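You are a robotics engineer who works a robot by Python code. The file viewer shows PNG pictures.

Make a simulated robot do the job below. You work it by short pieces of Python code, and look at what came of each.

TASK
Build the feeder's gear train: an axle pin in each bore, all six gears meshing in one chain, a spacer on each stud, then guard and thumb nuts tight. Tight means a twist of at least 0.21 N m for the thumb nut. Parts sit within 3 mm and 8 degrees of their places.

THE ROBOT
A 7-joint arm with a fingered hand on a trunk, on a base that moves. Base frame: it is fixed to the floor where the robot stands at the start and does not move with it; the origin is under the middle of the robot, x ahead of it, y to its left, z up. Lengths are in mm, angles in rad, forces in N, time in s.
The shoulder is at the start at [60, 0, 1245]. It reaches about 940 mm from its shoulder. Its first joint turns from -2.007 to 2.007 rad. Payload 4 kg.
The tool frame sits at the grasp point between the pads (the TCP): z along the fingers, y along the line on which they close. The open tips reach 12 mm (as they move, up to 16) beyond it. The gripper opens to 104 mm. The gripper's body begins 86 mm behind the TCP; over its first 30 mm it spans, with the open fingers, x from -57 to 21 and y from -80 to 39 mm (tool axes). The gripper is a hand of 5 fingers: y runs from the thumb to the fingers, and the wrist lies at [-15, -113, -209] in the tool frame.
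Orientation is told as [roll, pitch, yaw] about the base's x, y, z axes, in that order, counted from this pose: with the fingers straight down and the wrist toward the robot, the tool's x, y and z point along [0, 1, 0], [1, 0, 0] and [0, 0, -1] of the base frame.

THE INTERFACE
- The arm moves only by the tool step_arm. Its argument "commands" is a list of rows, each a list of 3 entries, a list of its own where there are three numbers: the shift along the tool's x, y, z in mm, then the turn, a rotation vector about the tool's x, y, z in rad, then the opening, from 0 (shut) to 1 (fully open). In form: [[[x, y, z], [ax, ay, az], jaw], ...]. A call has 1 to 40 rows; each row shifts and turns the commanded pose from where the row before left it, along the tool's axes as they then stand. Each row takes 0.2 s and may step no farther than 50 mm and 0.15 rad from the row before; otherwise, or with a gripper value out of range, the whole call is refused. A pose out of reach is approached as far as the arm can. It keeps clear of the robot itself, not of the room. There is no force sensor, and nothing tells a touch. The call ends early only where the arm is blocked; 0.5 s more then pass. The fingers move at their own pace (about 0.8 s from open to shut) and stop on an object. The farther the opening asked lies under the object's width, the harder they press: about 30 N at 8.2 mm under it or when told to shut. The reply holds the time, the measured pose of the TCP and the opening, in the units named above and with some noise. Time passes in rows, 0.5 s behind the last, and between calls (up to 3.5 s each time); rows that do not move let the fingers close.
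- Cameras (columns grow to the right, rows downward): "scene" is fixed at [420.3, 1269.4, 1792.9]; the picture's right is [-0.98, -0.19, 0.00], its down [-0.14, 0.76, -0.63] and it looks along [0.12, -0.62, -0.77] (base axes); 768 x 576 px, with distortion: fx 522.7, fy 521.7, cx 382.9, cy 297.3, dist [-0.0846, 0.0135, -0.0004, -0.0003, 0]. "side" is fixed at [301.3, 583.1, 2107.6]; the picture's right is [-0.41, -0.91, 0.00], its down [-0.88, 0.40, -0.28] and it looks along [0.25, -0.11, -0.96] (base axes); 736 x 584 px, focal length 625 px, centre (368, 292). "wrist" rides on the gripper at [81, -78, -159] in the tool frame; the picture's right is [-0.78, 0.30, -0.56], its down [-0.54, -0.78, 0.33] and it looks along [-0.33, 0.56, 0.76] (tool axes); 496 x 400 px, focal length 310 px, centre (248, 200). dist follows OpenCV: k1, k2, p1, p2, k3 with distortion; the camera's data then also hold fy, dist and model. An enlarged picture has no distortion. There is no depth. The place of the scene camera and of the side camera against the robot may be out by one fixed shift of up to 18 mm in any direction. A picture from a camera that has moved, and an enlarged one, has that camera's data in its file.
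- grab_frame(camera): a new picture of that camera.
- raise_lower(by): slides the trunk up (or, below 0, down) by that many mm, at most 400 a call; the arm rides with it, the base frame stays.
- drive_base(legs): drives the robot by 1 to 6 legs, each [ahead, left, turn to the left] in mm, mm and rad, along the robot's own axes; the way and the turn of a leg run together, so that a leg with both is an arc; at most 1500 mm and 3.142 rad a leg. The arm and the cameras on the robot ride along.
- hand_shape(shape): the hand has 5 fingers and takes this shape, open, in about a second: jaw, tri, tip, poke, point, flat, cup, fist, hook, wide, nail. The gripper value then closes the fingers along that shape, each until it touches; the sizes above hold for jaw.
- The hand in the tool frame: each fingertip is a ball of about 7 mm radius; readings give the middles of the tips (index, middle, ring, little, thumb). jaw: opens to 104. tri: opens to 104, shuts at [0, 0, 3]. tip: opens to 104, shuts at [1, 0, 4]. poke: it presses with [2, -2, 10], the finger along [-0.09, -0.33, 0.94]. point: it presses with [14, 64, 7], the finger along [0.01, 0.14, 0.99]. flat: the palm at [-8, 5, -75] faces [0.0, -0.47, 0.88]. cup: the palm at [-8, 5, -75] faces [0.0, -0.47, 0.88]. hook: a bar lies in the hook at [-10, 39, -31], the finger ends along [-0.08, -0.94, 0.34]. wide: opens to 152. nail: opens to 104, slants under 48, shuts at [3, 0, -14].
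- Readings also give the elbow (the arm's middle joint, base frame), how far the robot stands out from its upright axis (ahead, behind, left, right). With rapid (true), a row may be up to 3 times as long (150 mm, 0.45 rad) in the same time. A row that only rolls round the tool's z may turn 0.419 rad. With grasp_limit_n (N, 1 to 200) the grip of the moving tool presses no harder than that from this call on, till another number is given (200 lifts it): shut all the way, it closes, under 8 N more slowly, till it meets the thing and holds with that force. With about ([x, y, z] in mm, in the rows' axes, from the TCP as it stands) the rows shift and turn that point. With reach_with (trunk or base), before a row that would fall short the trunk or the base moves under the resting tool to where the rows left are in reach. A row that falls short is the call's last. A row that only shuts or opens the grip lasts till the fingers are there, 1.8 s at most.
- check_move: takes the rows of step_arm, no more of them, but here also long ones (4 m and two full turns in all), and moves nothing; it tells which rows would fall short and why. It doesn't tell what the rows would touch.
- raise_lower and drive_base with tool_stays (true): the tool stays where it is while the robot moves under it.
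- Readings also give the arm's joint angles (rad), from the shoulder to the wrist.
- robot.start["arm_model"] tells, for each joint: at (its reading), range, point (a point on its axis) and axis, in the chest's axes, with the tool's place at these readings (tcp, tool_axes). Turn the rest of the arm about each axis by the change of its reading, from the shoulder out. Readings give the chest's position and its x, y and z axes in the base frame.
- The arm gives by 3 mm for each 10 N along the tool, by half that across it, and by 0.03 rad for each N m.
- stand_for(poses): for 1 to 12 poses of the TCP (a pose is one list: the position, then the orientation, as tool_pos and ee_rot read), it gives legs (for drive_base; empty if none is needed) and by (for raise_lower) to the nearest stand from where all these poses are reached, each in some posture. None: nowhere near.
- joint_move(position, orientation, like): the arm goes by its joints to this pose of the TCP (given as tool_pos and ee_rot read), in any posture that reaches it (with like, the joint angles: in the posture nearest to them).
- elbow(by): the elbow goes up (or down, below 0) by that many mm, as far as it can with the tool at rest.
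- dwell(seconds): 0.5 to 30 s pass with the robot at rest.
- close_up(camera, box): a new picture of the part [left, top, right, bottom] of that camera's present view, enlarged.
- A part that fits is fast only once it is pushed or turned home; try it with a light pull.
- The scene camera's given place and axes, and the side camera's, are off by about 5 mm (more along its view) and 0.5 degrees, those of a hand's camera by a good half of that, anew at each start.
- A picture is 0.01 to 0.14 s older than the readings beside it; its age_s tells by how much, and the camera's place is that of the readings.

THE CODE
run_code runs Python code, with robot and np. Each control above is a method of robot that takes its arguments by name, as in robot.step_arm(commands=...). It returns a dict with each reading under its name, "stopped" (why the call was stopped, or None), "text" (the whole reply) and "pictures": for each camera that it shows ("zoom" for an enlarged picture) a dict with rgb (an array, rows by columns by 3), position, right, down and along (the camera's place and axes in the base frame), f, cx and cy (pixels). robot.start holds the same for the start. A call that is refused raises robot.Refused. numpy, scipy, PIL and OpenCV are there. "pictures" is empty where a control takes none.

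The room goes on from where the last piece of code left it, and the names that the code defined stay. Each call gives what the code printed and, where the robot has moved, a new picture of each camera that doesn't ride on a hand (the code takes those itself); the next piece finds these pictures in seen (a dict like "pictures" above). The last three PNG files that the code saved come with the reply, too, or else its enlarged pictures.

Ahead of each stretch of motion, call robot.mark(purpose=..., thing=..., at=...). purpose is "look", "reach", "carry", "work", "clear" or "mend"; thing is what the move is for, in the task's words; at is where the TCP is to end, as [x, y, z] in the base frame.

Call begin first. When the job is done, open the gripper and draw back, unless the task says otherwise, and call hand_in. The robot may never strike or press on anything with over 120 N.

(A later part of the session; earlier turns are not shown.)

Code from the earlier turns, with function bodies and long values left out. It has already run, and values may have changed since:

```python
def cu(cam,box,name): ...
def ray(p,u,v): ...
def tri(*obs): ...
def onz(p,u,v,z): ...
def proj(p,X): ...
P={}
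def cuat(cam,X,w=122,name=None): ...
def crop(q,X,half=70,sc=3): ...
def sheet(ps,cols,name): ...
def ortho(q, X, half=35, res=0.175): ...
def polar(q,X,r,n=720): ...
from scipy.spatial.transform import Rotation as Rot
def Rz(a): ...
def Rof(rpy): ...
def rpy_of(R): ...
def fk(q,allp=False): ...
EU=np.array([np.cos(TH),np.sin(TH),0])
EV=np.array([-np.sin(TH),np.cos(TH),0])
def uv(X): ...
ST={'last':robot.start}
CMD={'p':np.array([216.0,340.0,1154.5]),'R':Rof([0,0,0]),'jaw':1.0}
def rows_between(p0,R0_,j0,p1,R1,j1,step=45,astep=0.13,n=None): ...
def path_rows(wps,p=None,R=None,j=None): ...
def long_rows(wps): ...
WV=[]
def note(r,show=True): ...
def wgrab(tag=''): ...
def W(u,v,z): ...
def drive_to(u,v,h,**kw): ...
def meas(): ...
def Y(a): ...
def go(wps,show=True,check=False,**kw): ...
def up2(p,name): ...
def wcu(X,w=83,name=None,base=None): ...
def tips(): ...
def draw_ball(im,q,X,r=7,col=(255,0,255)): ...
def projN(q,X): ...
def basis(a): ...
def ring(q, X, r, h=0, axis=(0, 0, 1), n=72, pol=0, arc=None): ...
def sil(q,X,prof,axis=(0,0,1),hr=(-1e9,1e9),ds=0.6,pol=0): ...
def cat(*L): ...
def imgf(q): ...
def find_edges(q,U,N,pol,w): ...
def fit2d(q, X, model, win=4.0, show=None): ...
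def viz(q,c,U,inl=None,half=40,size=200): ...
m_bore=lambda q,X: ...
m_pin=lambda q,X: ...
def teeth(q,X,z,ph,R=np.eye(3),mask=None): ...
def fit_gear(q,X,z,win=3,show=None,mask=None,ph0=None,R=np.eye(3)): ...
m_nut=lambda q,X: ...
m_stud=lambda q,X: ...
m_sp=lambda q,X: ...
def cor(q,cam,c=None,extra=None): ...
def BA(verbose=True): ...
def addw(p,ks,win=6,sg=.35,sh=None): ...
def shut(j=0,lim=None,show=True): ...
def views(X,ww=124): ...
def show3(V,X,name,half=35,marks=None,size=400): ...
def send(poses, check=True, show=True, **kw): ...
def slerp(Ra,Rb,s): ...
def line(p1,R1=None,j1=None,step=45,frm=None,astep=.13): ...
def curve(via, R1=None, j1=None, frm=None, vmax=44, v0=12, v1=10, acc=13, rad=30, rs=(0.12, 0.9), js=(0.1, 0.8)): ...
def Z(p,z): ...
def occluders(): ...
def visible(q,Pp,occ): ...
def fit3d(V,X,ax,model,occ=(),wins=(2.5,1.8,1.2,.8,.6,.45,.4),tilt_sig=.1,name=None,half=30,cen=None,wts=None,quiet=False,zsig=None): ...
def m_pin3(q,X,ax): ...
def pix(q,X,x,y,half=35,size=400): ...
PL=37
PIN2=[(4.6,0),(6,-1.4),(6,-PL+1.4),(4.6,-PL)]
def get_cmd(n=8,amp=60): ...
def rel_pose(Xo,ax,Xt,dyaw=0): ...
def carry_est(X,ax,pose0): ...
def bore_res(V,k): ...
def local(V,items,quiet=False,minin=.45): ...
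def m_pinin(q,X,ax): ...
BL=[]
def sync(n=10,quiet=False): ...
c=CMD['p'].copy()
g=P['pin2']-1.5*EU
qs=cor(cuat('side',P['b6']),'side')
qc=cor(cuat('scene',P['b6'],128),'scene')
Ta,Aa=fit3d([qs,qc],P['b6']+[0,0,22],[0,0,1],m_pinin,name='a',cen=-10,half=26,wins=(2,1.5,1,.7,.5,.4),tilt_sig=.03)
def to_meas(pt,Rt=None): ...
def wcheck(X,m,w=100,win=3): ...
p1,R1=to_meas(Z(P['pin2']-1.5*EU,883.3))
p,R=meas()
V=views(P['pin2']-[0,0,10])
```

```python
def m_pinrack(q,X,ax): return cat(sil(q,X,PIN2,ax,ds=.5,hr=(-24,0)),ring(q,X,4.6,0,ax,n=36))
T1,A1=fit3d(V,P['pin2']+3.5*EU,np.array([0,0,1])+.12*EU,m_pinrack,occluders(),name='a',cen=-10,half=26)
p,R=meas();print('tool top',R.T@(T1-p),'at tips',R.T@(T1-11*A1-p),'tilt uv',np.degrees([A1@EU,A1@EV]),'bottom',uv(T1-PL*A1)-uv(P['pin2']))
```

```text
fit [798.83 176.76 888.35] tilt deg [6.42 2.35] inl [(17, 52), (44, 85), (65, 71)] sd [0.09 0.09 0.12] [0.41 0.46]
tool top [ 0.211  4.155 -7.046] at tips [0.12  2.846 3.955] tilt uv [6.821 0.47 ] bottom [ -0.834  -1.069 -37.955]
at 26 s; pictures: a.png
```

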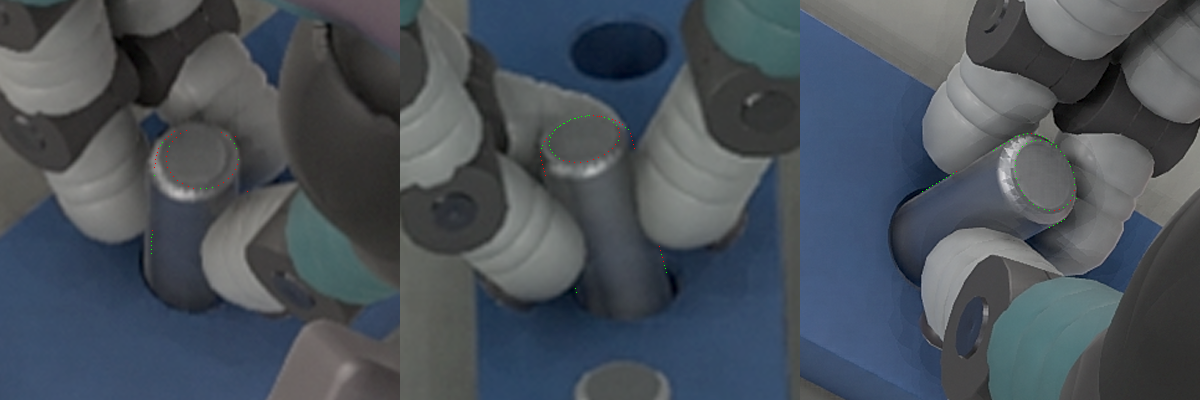

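```python
robot.mark(purpose='carry',thing='axle pin',at=Z(P['b5'],887).tolist())
c=CMD['p'].copy();R1=CMD['R'];c1=c-3.2*EU
rows=[(c1+[0,0,1],R1,0),(c1+[0,0,5],R1,0)]
tgt=P['b5']-3*EU
rows+=curve([Z(c1,938),Z(tgt,944),Z(tgt,913)],Y(0),frm=rows[-1],v0=10,v1=6);rows+=[rows[-1]]
r=send(rows);sync()
p,R=meas();X=p+R@[0,3,12]
V=views(X);V=local(V,[(P['b5'],m_bore),(P['b4'],m_bore)])
T1,A1=fit3d(V,p+R@[0,3,-7],[0,0,1],m_pin3,occluders(),name='a',cen=-20,half=28,wins=(3.5,2.5,1.8,1.2,.8,.6,.45,.4),wts=(.3,1,1));print('bottom - bore',T1-PL*A1-P['b5'],'tool top',R.T@(T1-p))
```

```text
t 29.5 pos [559.6, 253.9, 913.3] rot [-0.001, 0.002, 0.28] w 3.2 stopped None q [1.295, 1.319, 0.937, 2.292, -2.655, 0.744, 1.583] base [130.5, 210.3, 0.288]
   err [-0.48   0.597  0.3  ] rot err mrad [-1.5  1.6 -2.7] tips [9.3, 13.0, 3.5] [-9.3, 2.3, 0.4] [1.2, -7.3, 1.8] rows 14
   sync drift [-0.16  0.08 -0.67] [-3.5  2.6  0.8] meas-cmd [-0.32  0.51  0.97]
   local side [ 0.1 -0.1] [0.69]
   local scene [-0.1  0. ] [1.   0.71]
   local wrist [-0.08 -0.42] [0.74]
fit [564.43 257.25 921.68] tilt deg [6.34 5.5 ] inl [(31, 87), (101, 137), (90, 114)] sd [0.07 0.08 0.09] [0.18 0.16]
bottom - bore [-2.62 -0.44 14.05] tool top [ 1.878  5.555 -8.396]
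at 29 s; pictures: scene, side, a.png
```

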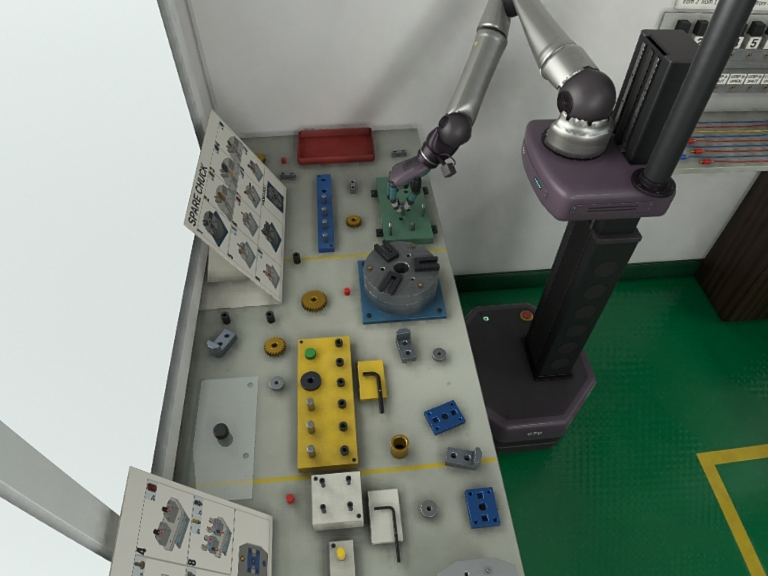

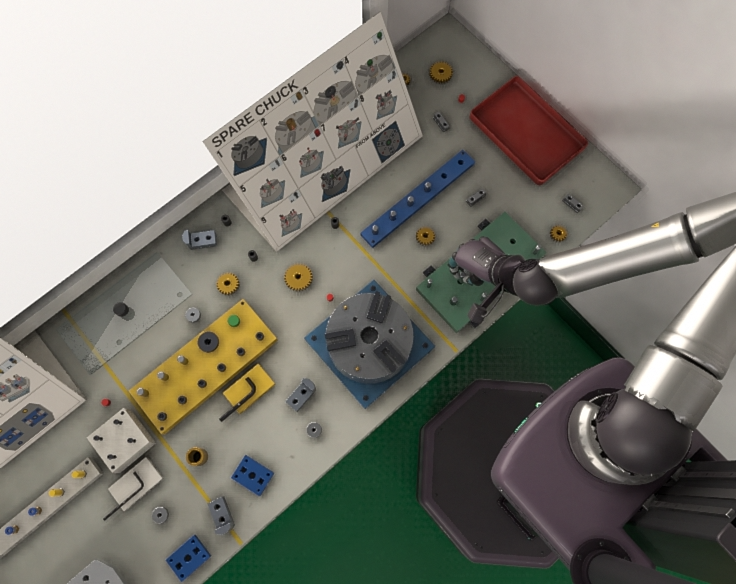

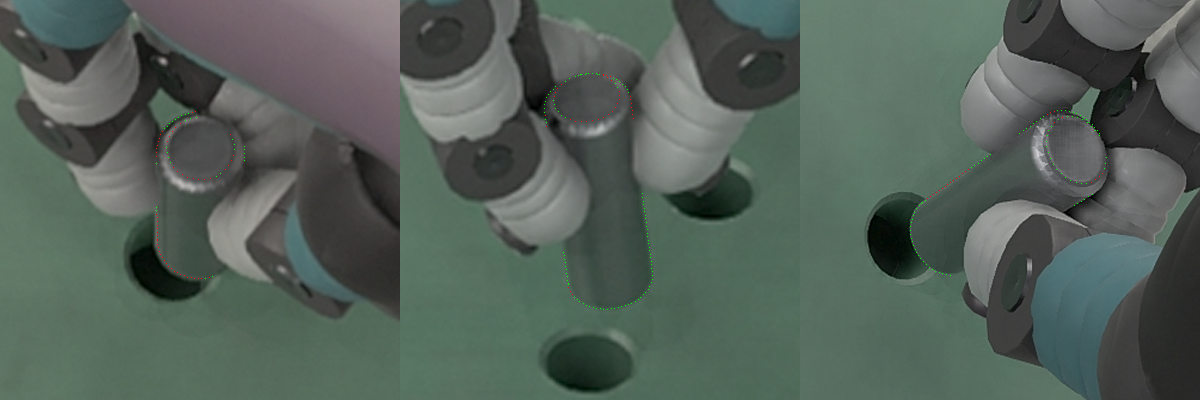

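```python
def pin_look(k,T0,A0,name='a',wins=(1.5,1,.7,.5,.4),quiet=False):
    V=views(T0-20*A0);V=local(V,[(P[b],m_bore) for b in FREE],quiet=True)
    T,A=fit3d(V,T0,A0,m_pin3,occluders(),name=name,cen=-20,half=28,wins=wins,wts=(.3,1,1));print('   bottom - bore',(T-PL*A-P[k]).round(2));return T,A
FREE=['b5','b4','b3','b2','b1']
pose0=meas();p1,R1=rel_pose(T1-PL*A1,A1,P['b5']+[0,0,3])
rows=line(p1,R1,step=6,astep=.06);rows+=[rows[-1]]
r=send(rows)
T1,A1=pin_look('b5',*carry_est(T1,A1,pose0))
```

```text
t 30.6 pos [557.6, 252.9, 901.2] rot [0.06, -0.137, 0.28] w 3.2 stopped None q [1.555, 1.632, 0.974, 2.302, -2.862, 0.764, 1.374] base [130.5, 210.3, 0.288]
   err [-1.821  1.779  0.29 ] rot err mrad [ 2.8 -6.5  0.5] tips [9.3, 13.0, 3.5] [-9.3, 2.3, 0.4] [1.2, -7.3, 1.8] rows 4
fit [562.73 254.41 908.96] tilt deg [-0.18  0.58] inl [(29, 71), (70, 118), (68, 95)] sd [0.09 0.1  0.09] [0.24 0.2 ]
   bottom - bore [-0.12 -0.11  0.93]
at 31 s; pictures: scene, side, a.png
```

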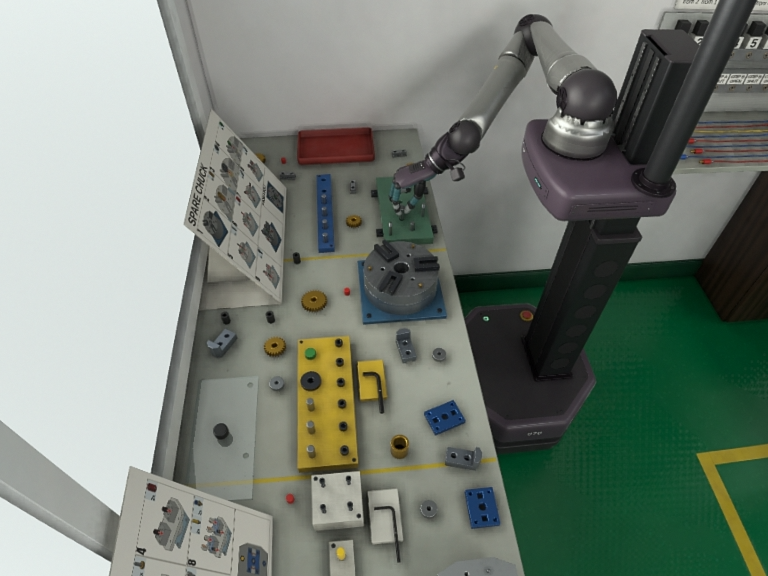

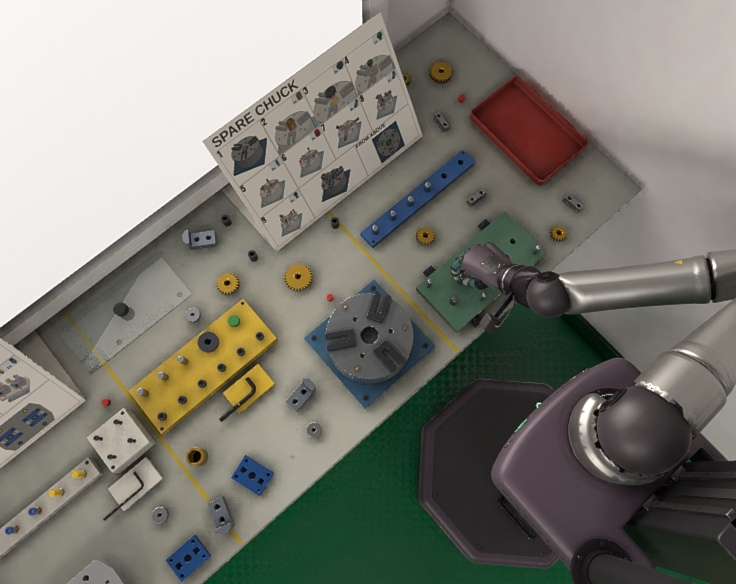

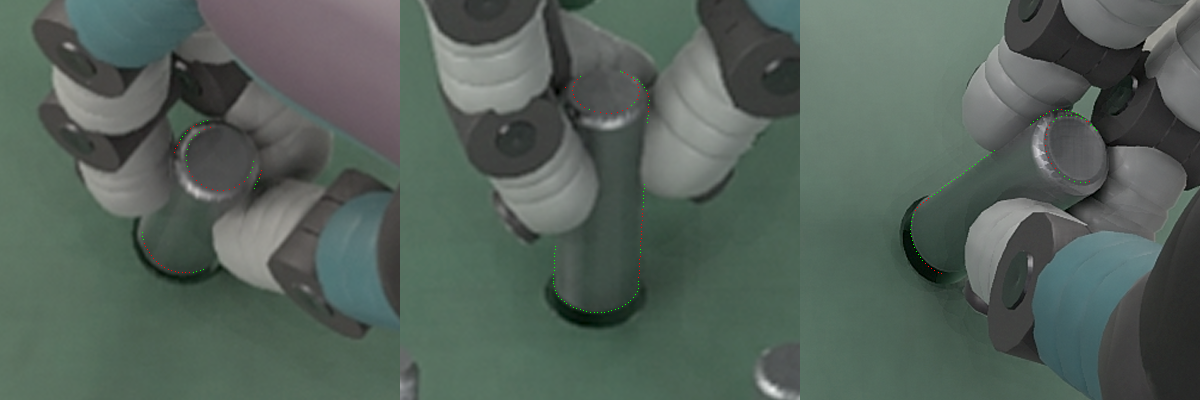

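```python
def rest(s=.5,show=True):
    r=note(robot.dwell(seconds=s),False)
    if show:print('   rest: err',(np.array(r['tool_pos'])-CMD['p']).round(2),'rot',(Rot.from_matrix(Rof(r['ee_rot'])@CMD['R'].T).as_rotvec()*1e3).round(1),r['joint angles'],r['fingertips'][0],r['fingertips'][1],r['fingertips'][4])
    return r
rest();T1,A1=pin_look('b5',T1,A1)
```

```text
rest: err [-2.22  1.78  0.79] rot [ 2.8 -6.5  0.5] [1.555, 1.63, 0.974, 2.304, -2.862, 0.764, 1.375] [9.3, 13.0, 3.5] [-9.3, 2.3, 0.4] [1.2, -7.3, 1.8]
fit [562.37 254.86 909.33] tilt deg [-0.17  1.19] inl [(40, 71), (66, 119), (81, 95)] sd [0.08 0.08 0.09] [0.19 0.17]
   bottom - bore [-0.49 -0.05  1.3 ]
at 31 s; pictures: scene, side, a.png
```

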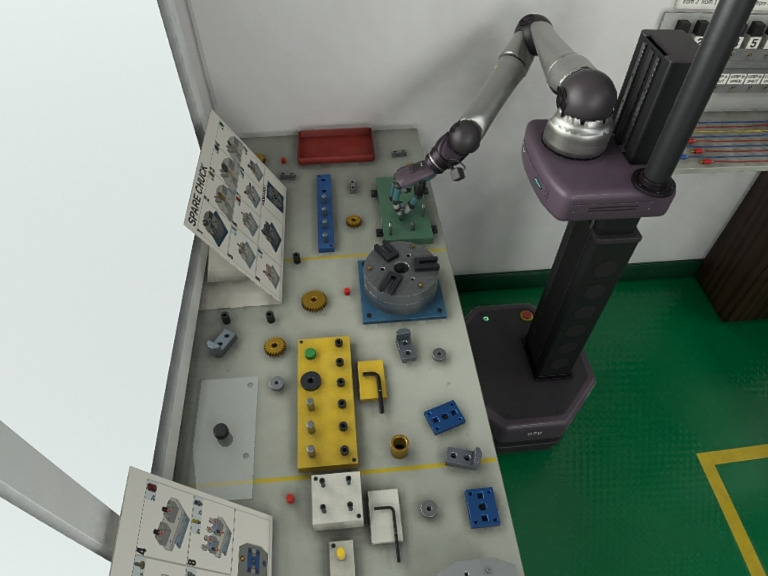

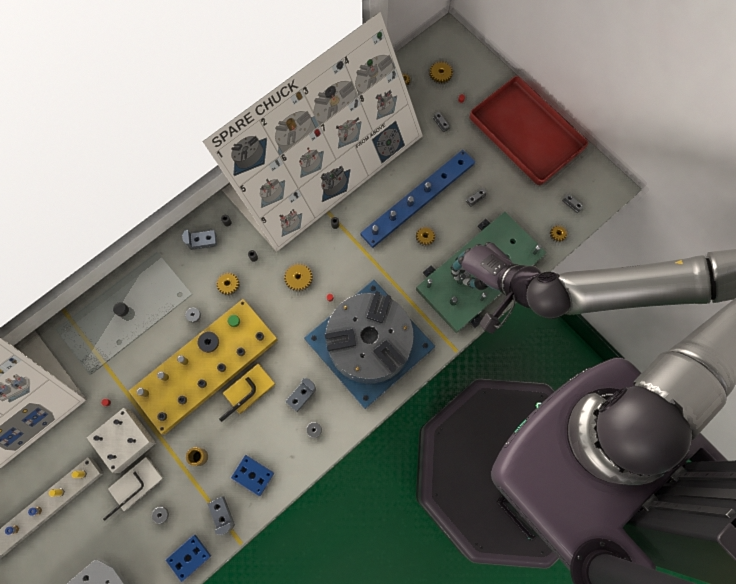

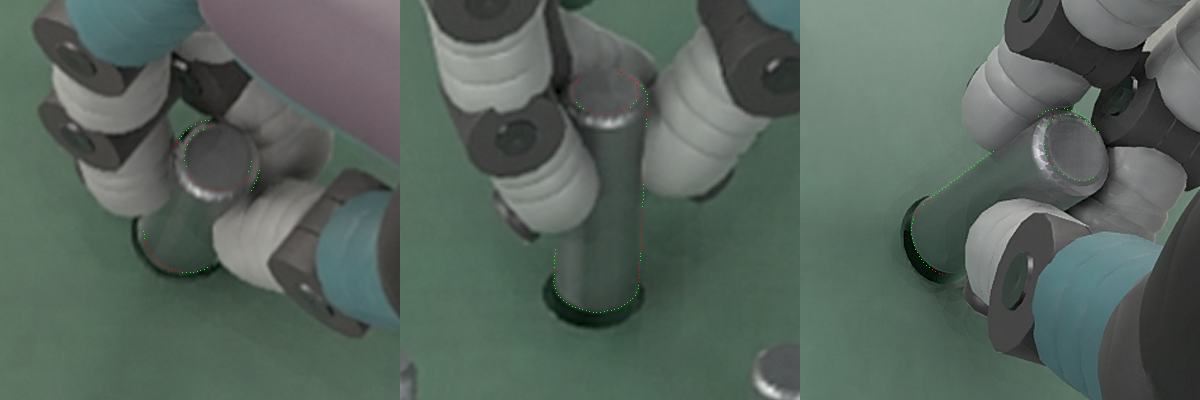

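```python
def pin_in(k,T,A,press=3.5):
    b=T-PL*A-P[k];c=CMD['p']-[b[0],b[1],0];R1=CMD['R'];D=b[2]+14.3
    robot.mark(purpose='work',thing='axle pin',at=(c-[0,0,D]).tolist())
    pose0=meas()
    ds=([b[2]-2.5] if b[2]>4 else [])+[b[2]+.8,b[2]+3.5,b[2]+8,b[2]+12.5,D+1,D+press]
    r=send([(c-[0,0,d],R1,0) for d in ds])
    Tp,Ap=carry_est(T,A,pose0);print('   pred top',(Tp-P[k]).round(2))
    V=views(P[k]+[0,0,15]);T2,A2=fit3d(V,Z(P[k],max(Tp[2],893.7)),[0,0,1],m_pinin,occluders(),name='a',cen=-10,half=26,wins=(1.5,1,.7,.5,.4),tilt_sig=.02);print('   top - bore',(T2-P[k]).round(2))
    return T2-P[k]
pin_in('b5',T1,A1)
```

```text
t 32.8 pos [559.9, 252.0, 885.3] rot [0.061, -0.137, 0.279] w 2.8 stopped None q [1.614, 1.747, 0.984, 2.274, -2.85, 0.778, 1.236] base [130.5, 210.3, 0.288]
   err [-0.007  0.834  3.493] rot err mrad [ 3.7 -6.2 -0.4] tips [8.9, 11.8, 3.7] [-8.8, 0.6, 0.7] [1.2, -7.3, 1.8] rows 6
   pred top [ 2.11 -0.19 21.89]
fit [562.89 254.51 893.49] tilt deg [-0.6  -1.16] inl [(38, 49), (29, 76), (53, 67)] sd [0.07 0.07 0.11] [0.52 0.38]
   top - bore [-0.08  0.37 22.46]
at 33 s; pictures: scene, side, a.png
```

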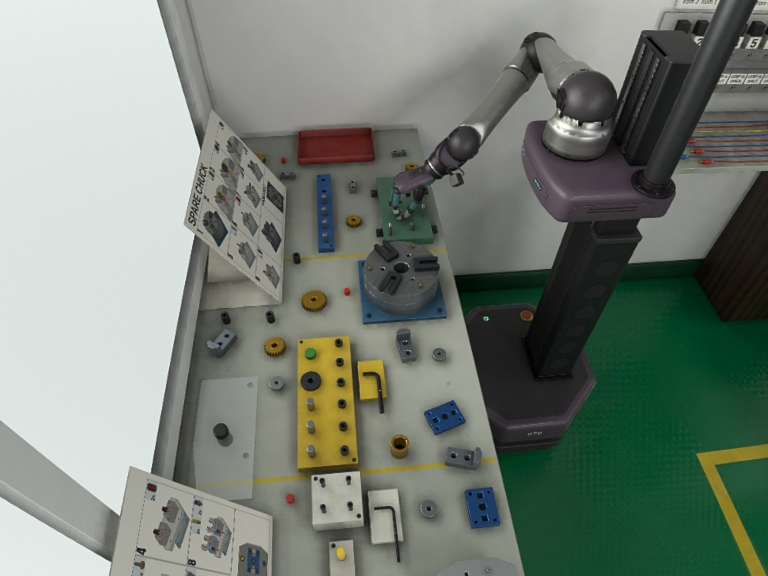

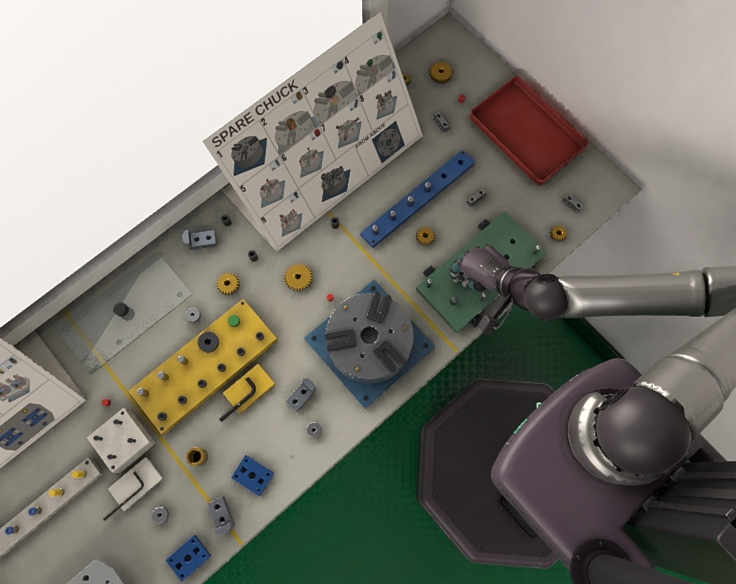

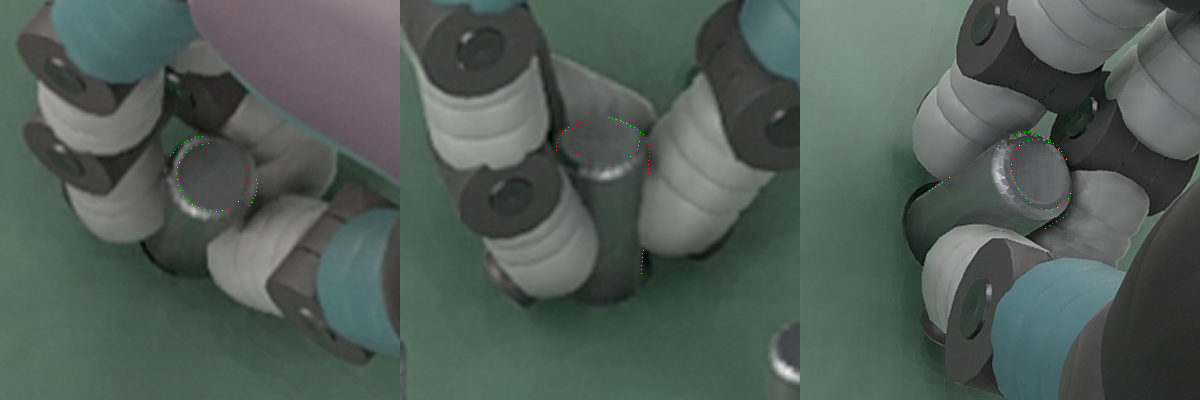

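```python
def release(j,dz=3,thing='axle pin'):
    robot.mark(purpose='clear',thing=thing,at=(CMD['p']+[0,0,40]).tolist())
    c=CMD['p'].copy();R1=CMD['R'];return [(c+[0,0,dz*.5],R1,j),(c+[0,0,dz],R1,j)]
def shape(s):
    r=note(robot.hand_shape(shape=s),False);CMD['jaw']=1.;print('   shape',s,r['fingertips']);return r
r=send(release(.24),check=False)
g=P['pin3']
robot.mark(purpose='reach',thing='axle pin',at=Z(g,884).tolist())
r=send(curve([Z(CMD['p'],932),Z(g,936),Z(g,912)],Y(0),0.5,v0=10,v1=8,js=(.3,1)))
shape('tip');sync()
Xn,q=wcheck(P['pin3'],m_pin)
```

```text
t 33.8 pos [558.9, 252.3, 885.8] rot [0.06, -0.134, 0.278] w 26.0 stopped None q [1.609, 1.744, 0.99, 2.278, -2.843, 0.785, 1.237] base [130.6, 210.3, 0.288]
   err [-1.007  1.134  0.993] rot err mrad [ 1.9 -3.6 -1.5] tips [8.9, 21.5, 3.8] [-9.3, 19.9, 3.1] [0.3, -19.6, 2.1] rows 2
t 36.4 pos [781.0, 225.5, 912.8] rot [0.001, -0.006, 0.285] w 50.8 stopped None q [1.079, 1.463, 1.084, 1.555, -1.944, 0.536, 0.785] base [130.5, 210.3, 0.288]
   err [0.427 1.221 0.8  ] rot err mrad [ 2.6 -5.5  2.3] tips [8.0, 33.2, 3.4] [-8.3, 33.2, 4.2] [0.4, -33.3, 3.2] rows 10
   shape tip [[0.8, 56.6, 3.7], [-8.7, -3.5, -45.0], [-25.3, -7.1, -55.1], [-36.4, -7.9, -61.6], [-0.2, -59.5, 1.6]]
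   sync drift [0.24 0.69 1.09] [ 4.5 -4.9 -1.7] meas-cmd [-0.02  0.73 -0.09]
   wrist says [-0.63 -0.2   0.  ] 0.91
at 37 s; pictures: scene, side, 278_zoom.png
```

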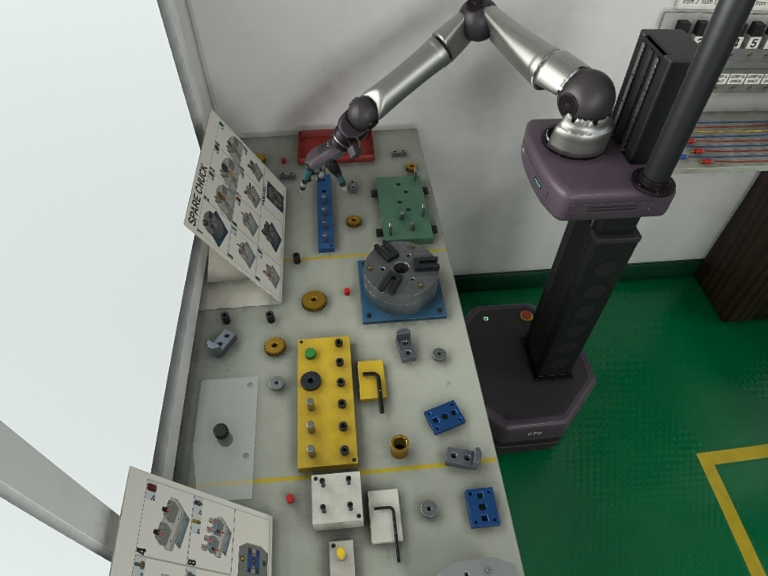

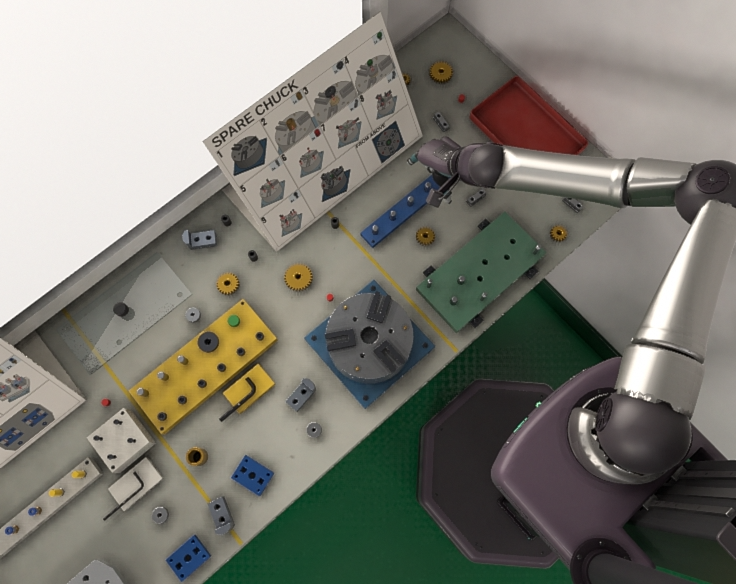

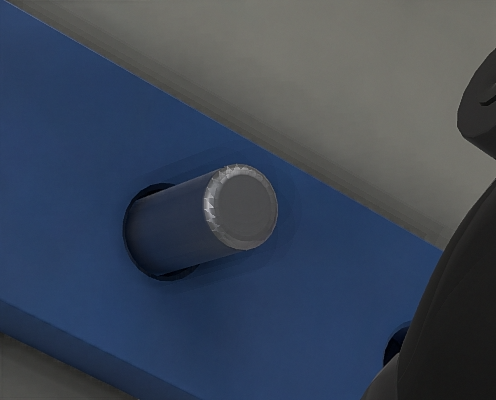

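```python
g=Z(Xn-0.5*EV,883.2);R1=Y(0)
r=send([(Z(g,902),R1,.6),(Z(g,892),R1,.35),(Z(g,885.5),R1,.22),(g,R1,.2),(g,R1,.19)])
p,R=meas();print('pin in tool',R.T@(Xn-p))
r=shut(0,15)
V=views(P['pin3']-[0,0,10])
def occluders(idx=None):
    p,R=meas();t=[np.array(a) for a in ST['last']['fingertips']];S_=[]
    for i in ((0,) if ST['last']['shape'] in('tip','nail') else (0,1)):
        a=t[i];b=a+[0,10,-14];c=b+[0,10,-22];d=c+[0,2,-35];S_+=[(a,b,7.8),(b,c,9.5),(c,d,9.5)]
    a=t[4];b=a+[0,-9,-17];c=b+[0,-3,-25];d=np.array([0,-35,-75.]);S_+=[(a,b,8),(b,c,10),(c+[0,0,-10],d,17)]
    return [(p+R@a,p+R@b,r) for a,b,r in S_]
T1,A1=fit3d(V,P['pin3'],[0,0,1],m_pinrack,occluders(),name='a',cen=-10,half=26)
p,R=meas();print('tool top',R.T@(T1-p),'moved',uv(T1)-uv(P['pin3']))
```

```text
t 39.6 pos [779.8, 223.9, 883.7] rot [0.0, 0.004, 0.284] w 18.8 stopped None q [1.058, 1.511, 1.047, 1.517, -1.995, 0.513, 0.805] base [130.5, 210.3, 0.288]
   err [-0.287  0.3    0.5  ] rot err mrad [-1.1  3.8  1.3] tips [0.6, 11.3, 3.5] [-8.9, -3.0, -51.4] [0.3, -12.6, 1.2] rows 5
pin in tool [ 0.132  0.17  -5.525]
t 40.6 pos [779.9, 223.8, 883.7] rot [0.0, 0.004, 0.284] w 13.6 stopped None q [1.059, 1.511, 1.047, 1.517, -1.995, 0.513, 0.806] base [130.5, 210.3, 0.288]
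   tips [0.6, 9.7, 3.0] [-9.7, -3.0, -57.8] [-0.1, -11.3, 0.9]
fit [780.74 224.87 888.76] tilt deg [0.27 2.39] inl [(31, 65), (62, 86), (78, 88)] sd [0.08 0.09 0.12] [0.5  0.36]
tool top [ 0.792  1.084 -5.062] moved [ 0.323  0.521 -0.466]
at 41 s; pictures: scene, side, a.png
```

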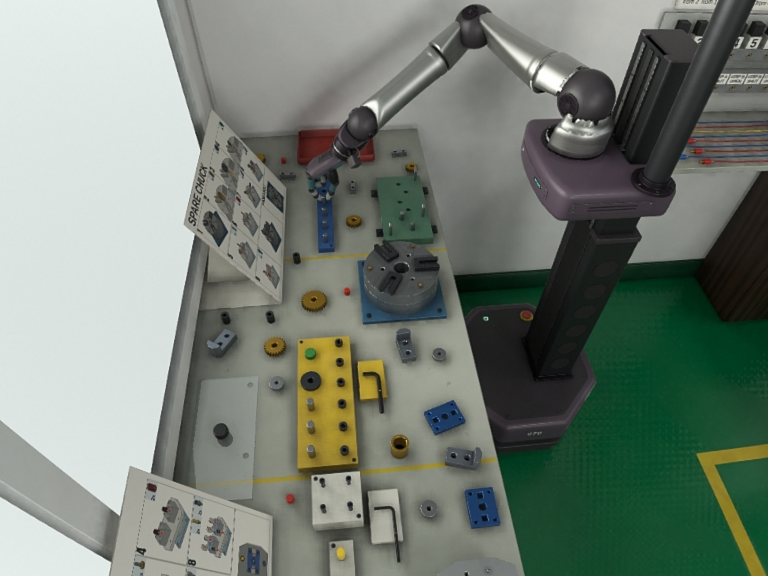

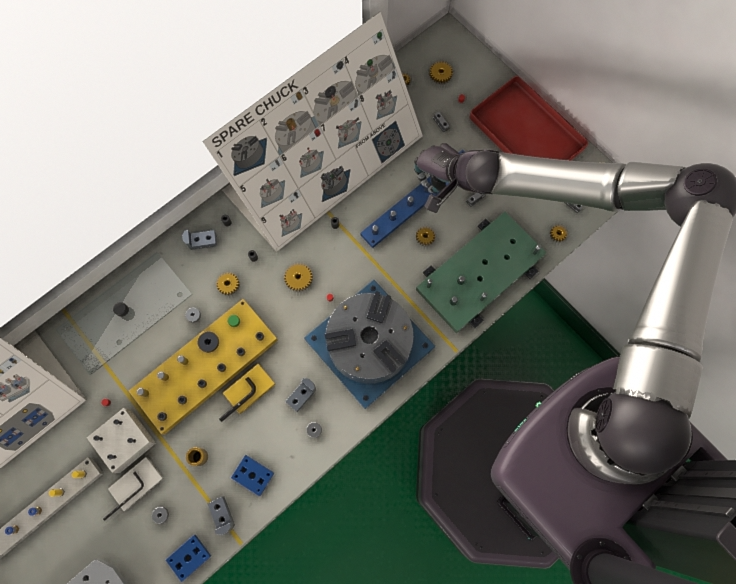

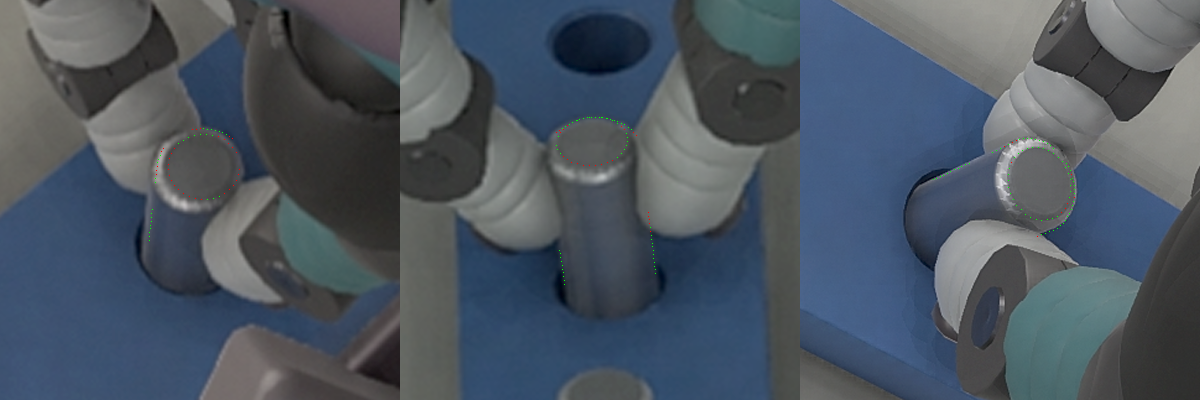

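```python
def pin_carry(k,T,A,hov=7):
    robot.mark(purpose='carry',thing='axle pin',at=Z(P[k],888).tolist())
    p,R=meas();tt=R.T@(T-p);at=R.T@A;bt=tt-PL*at
    tgt=P[k]+[0,0,hov]-Y(0)@bt
    rows=curve([Z(CMD['p'],938),Z(tgt,942),tgt],Y(0),v0=8,v1=5);rows+=[rows[-1]]
    r=send(rows);sync();p,R=meas()
    return pin_look(k,p+R@tt,R@at,wins=(3,2,1.5,1,.7,.5,.4))
FREE=['b4','b3','b2','b1']
T1,A1=pin_carry('b4',T1,A1)
```

```text
t 43.2 pos [549.8, 213.2, 910.6] rot [0.0, 0.004, 0.284] w 13.5 stopped None q [1.566, 1.499, 1.035, 2.293, -2.555, 0.757, 1.189] base [130.6, 210.3, 0.288]
   err [-1.531 -1.599  0.63 ] rot err mrad [-1.1  3.8  1.3] tips [0.6, 9.7, 3.0] [-9.5, -1.7, -57.8] [-0.1, -11.3, 0.9] rows 12
   sync drift [-0.53 -0.21  0.11] [ 0.3  0.5 -0.5] meas-cmd [-1.   -1.39  0.52]
fit [550.24 214.64 916.04] tilt deg [1.96 1.55] inl [(60, 111), (114, 159), (126, 143)] sd [0.07 0.07 0.09] [0.17 0.16]
   bottom - bore [-3.14 -0.72  8.01]
at 43 s; pictures: scene, side, a.png
```

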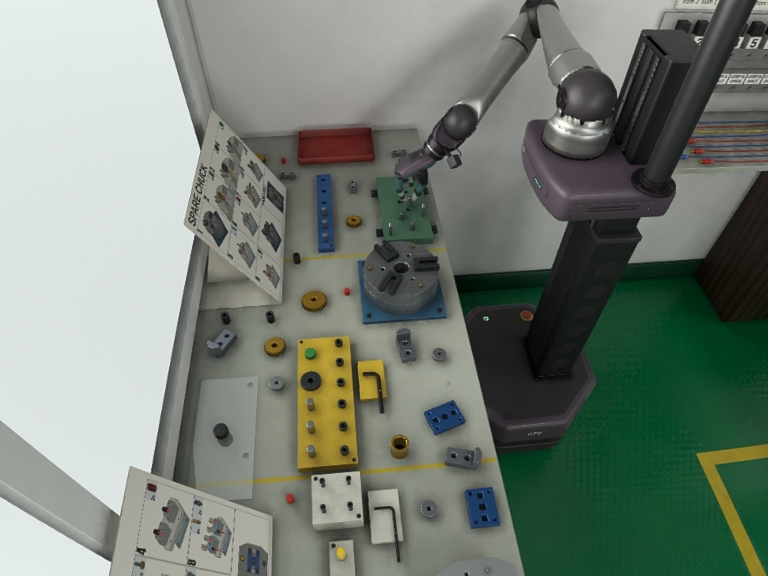

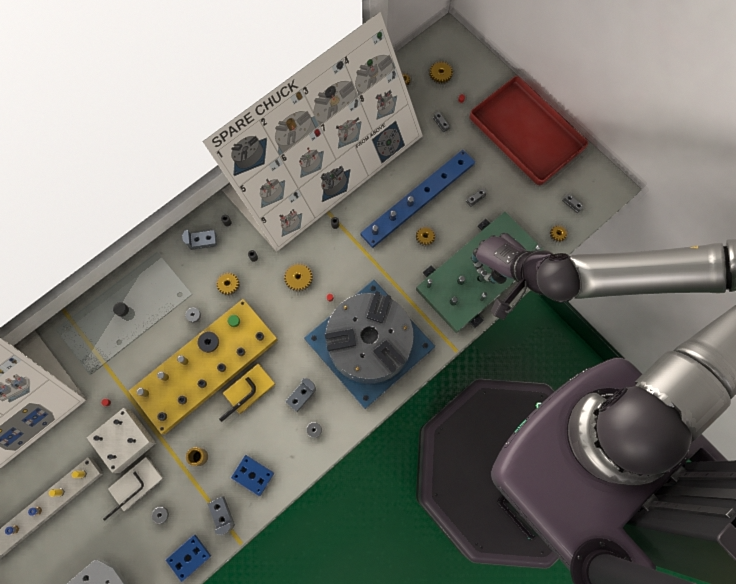

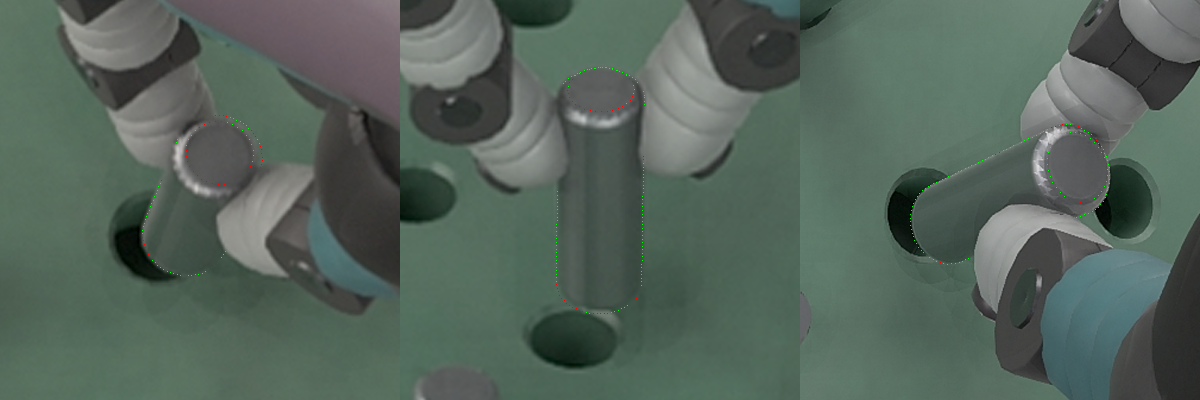

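```python
def pin_mouth(k,T,A):
    pose0=meas();e=pose0[0]-CMD['p'];p1,R1=rel_pose(T-PL*A,A,P[k]+[0,0,2.2]);p1=p1+.4*e*[1,1,0]
    rows=line(p1,R1,step=5,astep=.04);rows+=[rows[-1]];send(rows)
    return pin_look(k,*carry_est(T,A,pose0),name='b')
T1,A1=pin_mouth('b4',T1,A1)
b=T1-PL*A1-P['b4']
if np.linalg.norm(b[:2])<1.8: pin_in('b4',T1,A1)
```

```text
t 44.1 pos [551.4, 213.7, 904.4] rot [0.015, -0.036, 0.283] w 13.5 stopped None q [1.604, 1.546, 1.016, 2.29, -2.628, 0.733, 1.192] base [130.5, 210.3, 0.288]
   err [-1.066 -0.199  0.145] rot err mrad [-2.7  3.6  0.7] tips [0.6, 9.7, 3.0] [-9.5, -1.7, -57.8] [-0.1, -11.3, 0.9] rows 3
fit [550.57 215.38 910.58] tilt deg [-0.55  0.49] inl [(34, 123), (98, 160), (120, 141)] sd [0.08 0.08 0.1 ] [0.17 0.17]
   bottom - bore [-1.19  0.7   2.52]
t 45.7 pos [552.5, 213.2, 886.7] rot [0.017, -0.036, 0.286] w 13.6 stopped None q [1.606, 1.6, 0.981, 2.257, -2.684, 0.728, 1.187] base [130.5, 210.3, 0.288]
   err [-1.16   0.003  2.768] rot err mrad [-0.8  4.1  3.8] tips [0.6, 9.7, 3.0] [-9.5, -1.7, -57.8] [-0.1, -11.3, 0.9] rows 6
   pred top [-0.45  0.51 21.82]
fit [552.02 214.61 893.3 ] tilt deg [-0.77  0.86] inl [(47, 72), (55, 85), (66, 95)] sd [0.06 0.07 0.1 ] [0.42 0.32]
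   top - bore [-0.09  0.25 22.24]
at 46 s; pictures: scene, side, b.png, a.png
```

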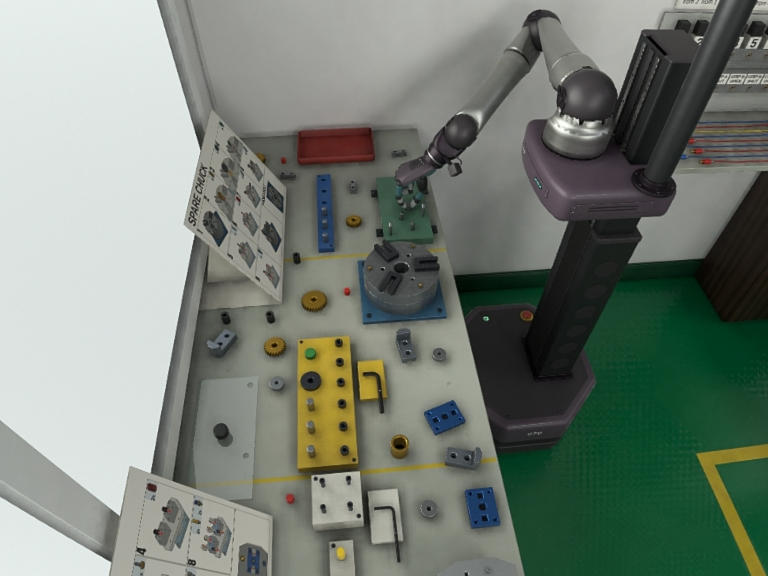

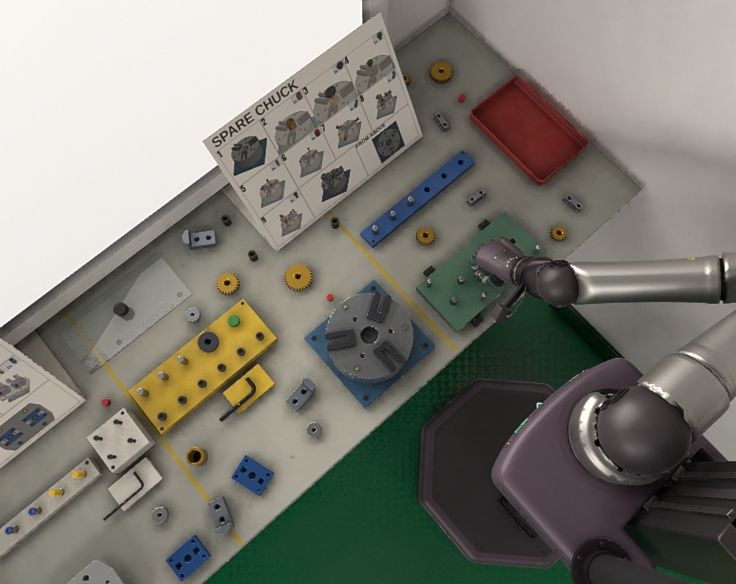

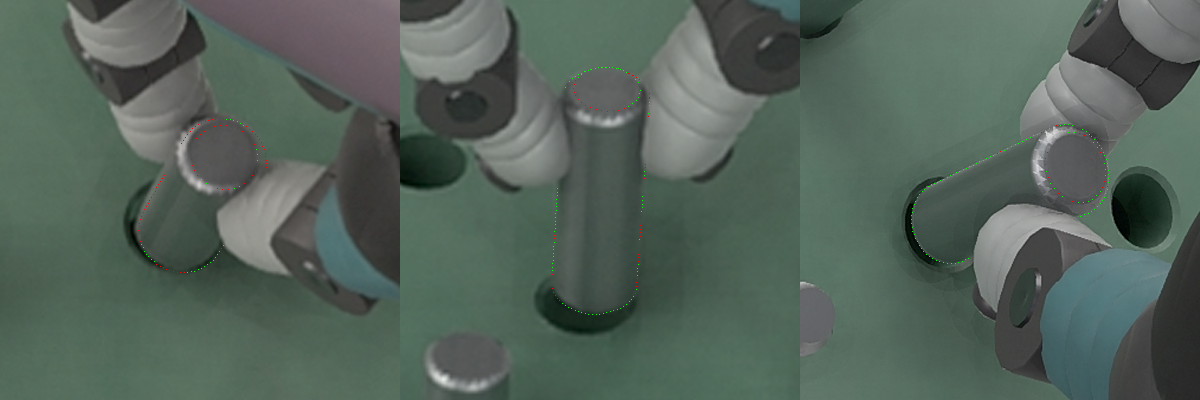

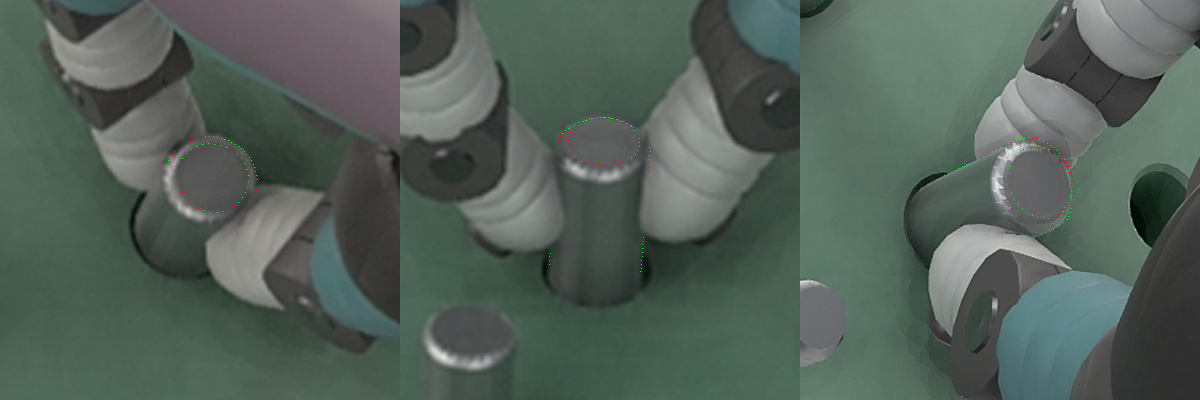

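```python
def pin_pick(k):
    send(release(.26),check=False,show=False)
    g=Z(P[k]-0.5*EV-0.3*EU,883.2);robot.mark(purpose='reach',thing='axle pin',at=g.tolist())
    rows=curve([Z(CMD['p'],925),Z(g,930),g],Y(0),.26,v0=10,v1=5,rad=22);rows+=[(g,Y(0),.22)]
    send(rows);sync(quiet=True);p,R=meas();e=R.T@(P[k]-p);print('   pin in tool',e.round(2))
    if abs(e[0]-.5)>1.6 or abs(e[1])>1.8:
        send([(CMD['p']+.7*R@[e[0]-.5,e[1],0],CMD['R'],.19)],check=False);p,R=meas();print('   pin in tool',(R.T@(P[k]-p)).round(2))
    shut(0,15)
    V=views(P[k]-[0,0,10]);T,A=fit3d(V,P[k],[0,0,1],m_pinrack,occluders(),name='c',cen=-10,half=26,tilt_sig=.03)
    return T,A
def pin_full(kp,kb):
    T,A=pin_pick(kp)
    assert 10<ST['last']['gripper_width']<16
    T,A=pin_carry(kb,T,A);assert np.linalg.norm((T-PL*A-P[kb])[:2])<7
    T,A=pin_mouth(kb,T,A);b=T-PL*A-P[kb];assert np.linalg.norm(b[:2])<2
    return pin_in(kb,T,A)
FREE=['b3','b2','b1'];pin_full('pin4','b3')
```

```text
t 50.2 pos [766.5, 272.7, 882.1] rot [0.001, 0.003, 0.285] w 22.3 stopped None q [1.009, 1.527, 1.091, 1.587, -2.121, 0.607, 0.967] base [130.5, 210.3, 0.288]
   err [ 0.43   1.016 -1.1  ] rot err mrad [0.1 3.2 2.3] tips [-0.1, 18.8, 4.0] [-7.9, -3.9, -46.2] [-0.3, -19.7, 2.7] rows 11
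   pin in tool [-0.35 -0.42 -7.21]
t 51.4 pos [766.4, 272.4, 881.8] rot [0.0, 0.005, 0.285] w 9.6 stopped None q [1.009, 1.527, 1.091, 1.587, -2.121, 0.607, 0.967] base [130.5, 210.3, 0.288]
   tips [2.6, 11.5, 3.9] [-7.7, -4.2, -49.1] [-0.1, -10.1, 3.1]
fit [768.23 272.76 888.45] tilt deg [0.04 2.9 ] inl [(24, 55), (45, 84), (70, 81)] sd [0.09 0.09 0.13] [0.5  0.54]
Traceback (most recent call last):
  File "code45", line 18, in <module>
    FREE=['b3','b2','b1'];pin_full('pin4','b3')
                          ~~~~~~~~^^^^^^^^^^^^^
  File "code45", line 14, in pin_full
    assert 10<ST['last']['gripper_width']<16
           ^^^^^^^^^^^^^^^^^^^^^^^^^^^^^^^^^
AssertionError
at 51 s; pictures: scene, side, c.png
```

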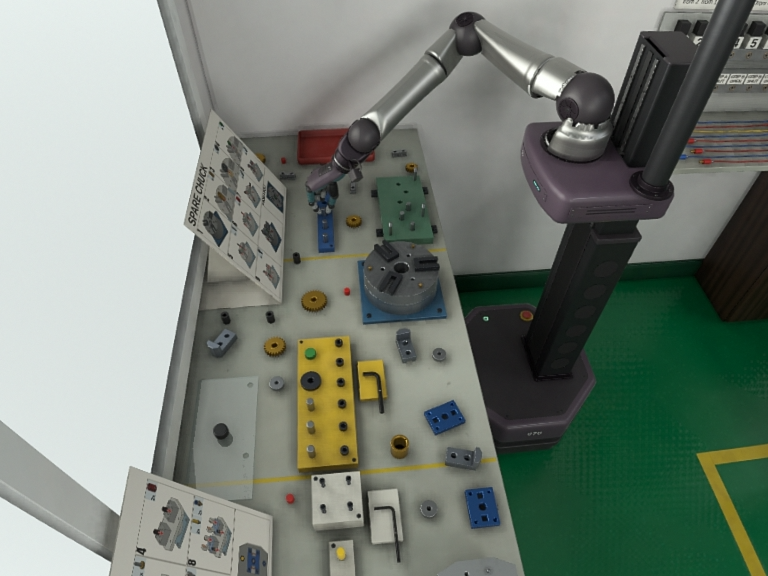

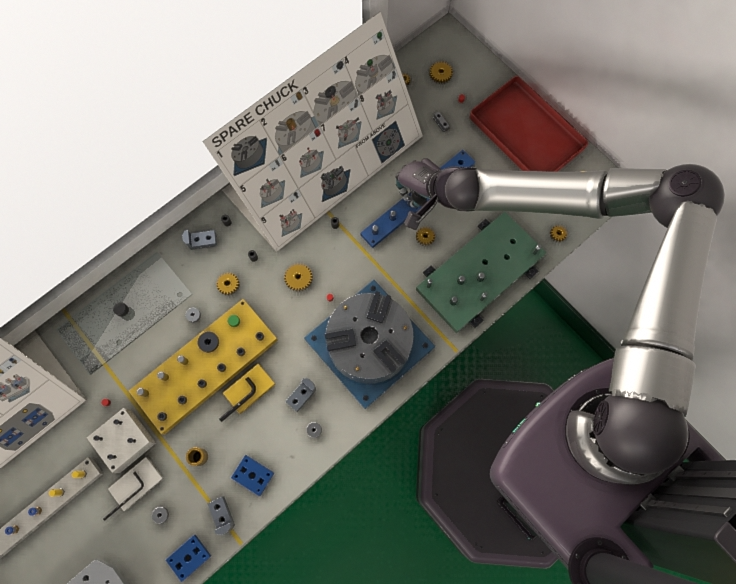

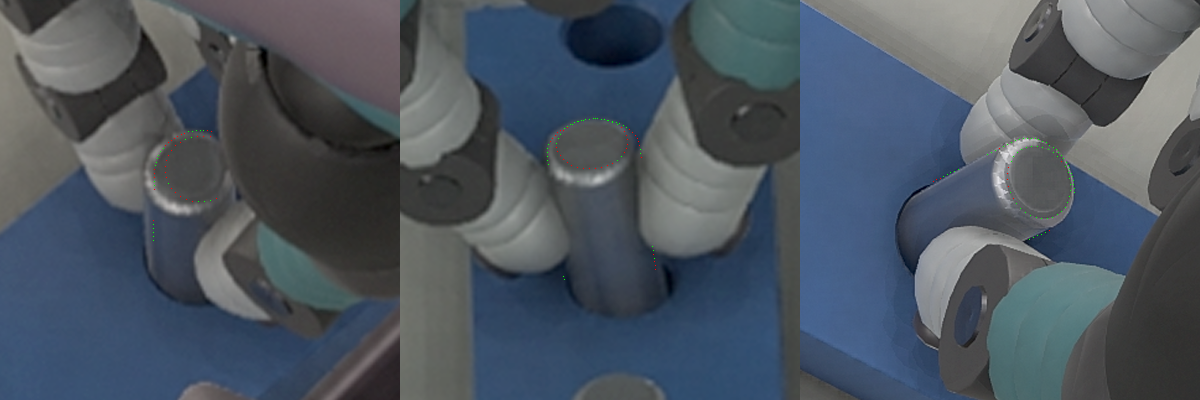

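```python
def pin_rest(kb,T,A):
    T,A=pin_carry(kb,T,A);assert np.linalg.norm((T-PL*A-P[kb])[:2])<7
    T,A=pin_mouth(kb,T,A);b=T-PL*A-P[kb];assert np.linalg.norm(b[:2])<2
    return pin_in(kb,T,A)
pin_rest('b3',np.array([768.23,272.76,888.45]),np.array([.04,.05,1])/np.linalg.norm([.04,.05,1]))
```

```text
t 53.8 pos [580.5, 190.4, 908.1] rot [0.0, -0.004, 0.285] w 9.8 stopped None q [1.555, 1.461, 1.038, 2.194, -2.471, 0.653, 1.122] base [130.6, 210.3, 0.288]
   err [ 1.042  0.724 -0.228] rot err mrad [ 1.1 -3.8  2.3] tips [1.1, 10.7, 4.4] [-8.5, -2.3, -58.9] [2.4, -10.6, 3.1] rows 11
   sync drift [ 0.22  0.01 -0.93] [ 1.  -3.1 -0.4] meas-cmd [0.82 0.71 0.71]
fit [581.98 192.74 916.45] tilt deg [3.43 2.23] inl [(77, 124), (107, 154), (106, 121)] sd [0.07 0.08 0.09] [0.17 0.15]
   bottom - bore [-0.19  3.06  8.49]
t 54.6 pos [578.3, 186.0, 901.3] rot [0.021, -0.066, 0.283] w 9.8 stopped None q [1.635, 1.536, 1.021, 2.199, -2.592, 0.614, 1.122] base [130.5, 210.3, 0.288]
   err [-0.185  0.205  0.257] rot err mrad [-0.8  3.7  1.2] tips [1.1, 10.7, 4.4] [-8.5, -2.3, -58.9] [1.1, -10.8, 2.9] rows 3
fit [579.51 187.94 909.16] tilt deg [0.12 0.66] inl [(81, 124), (94, 159), (116, 143)] sd [0.06 0.07 0.08] [0.17 0.16]
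   bottom - bore [-0.52 -0.72  1.11]
t 56.3 pos [580.8, 187.4, 885.1] rot [0.019, -0.067, 0.285] w 9.5 stopped None q [1.634, 1.588, 0.995, 2.173, -2.639, 0.618, 1.117] base [130.5, 210.3, 0.288]
   err [1.794 0.886 2.963] rot err mrad [-2.5  2.2  3. ] tips [1.1, 10.7, 4.4] [-8.5, -2.3, -58.9] [0.0, -11.1, 4.1] rows 6
   pred top [ 2.04  1.12 21.9 ]
fit [579.41 187.84 893.29] tilt deg [-0.83  1.78] inl [(51, 82), (43, 83), (56, 78)] sd [0.07 0.08 0.1 ] [0.48 0.67]
   top - bore [-0.55 -0.39 22.24]
at 56 s; pictures: scene, side, b.png, a.png
```

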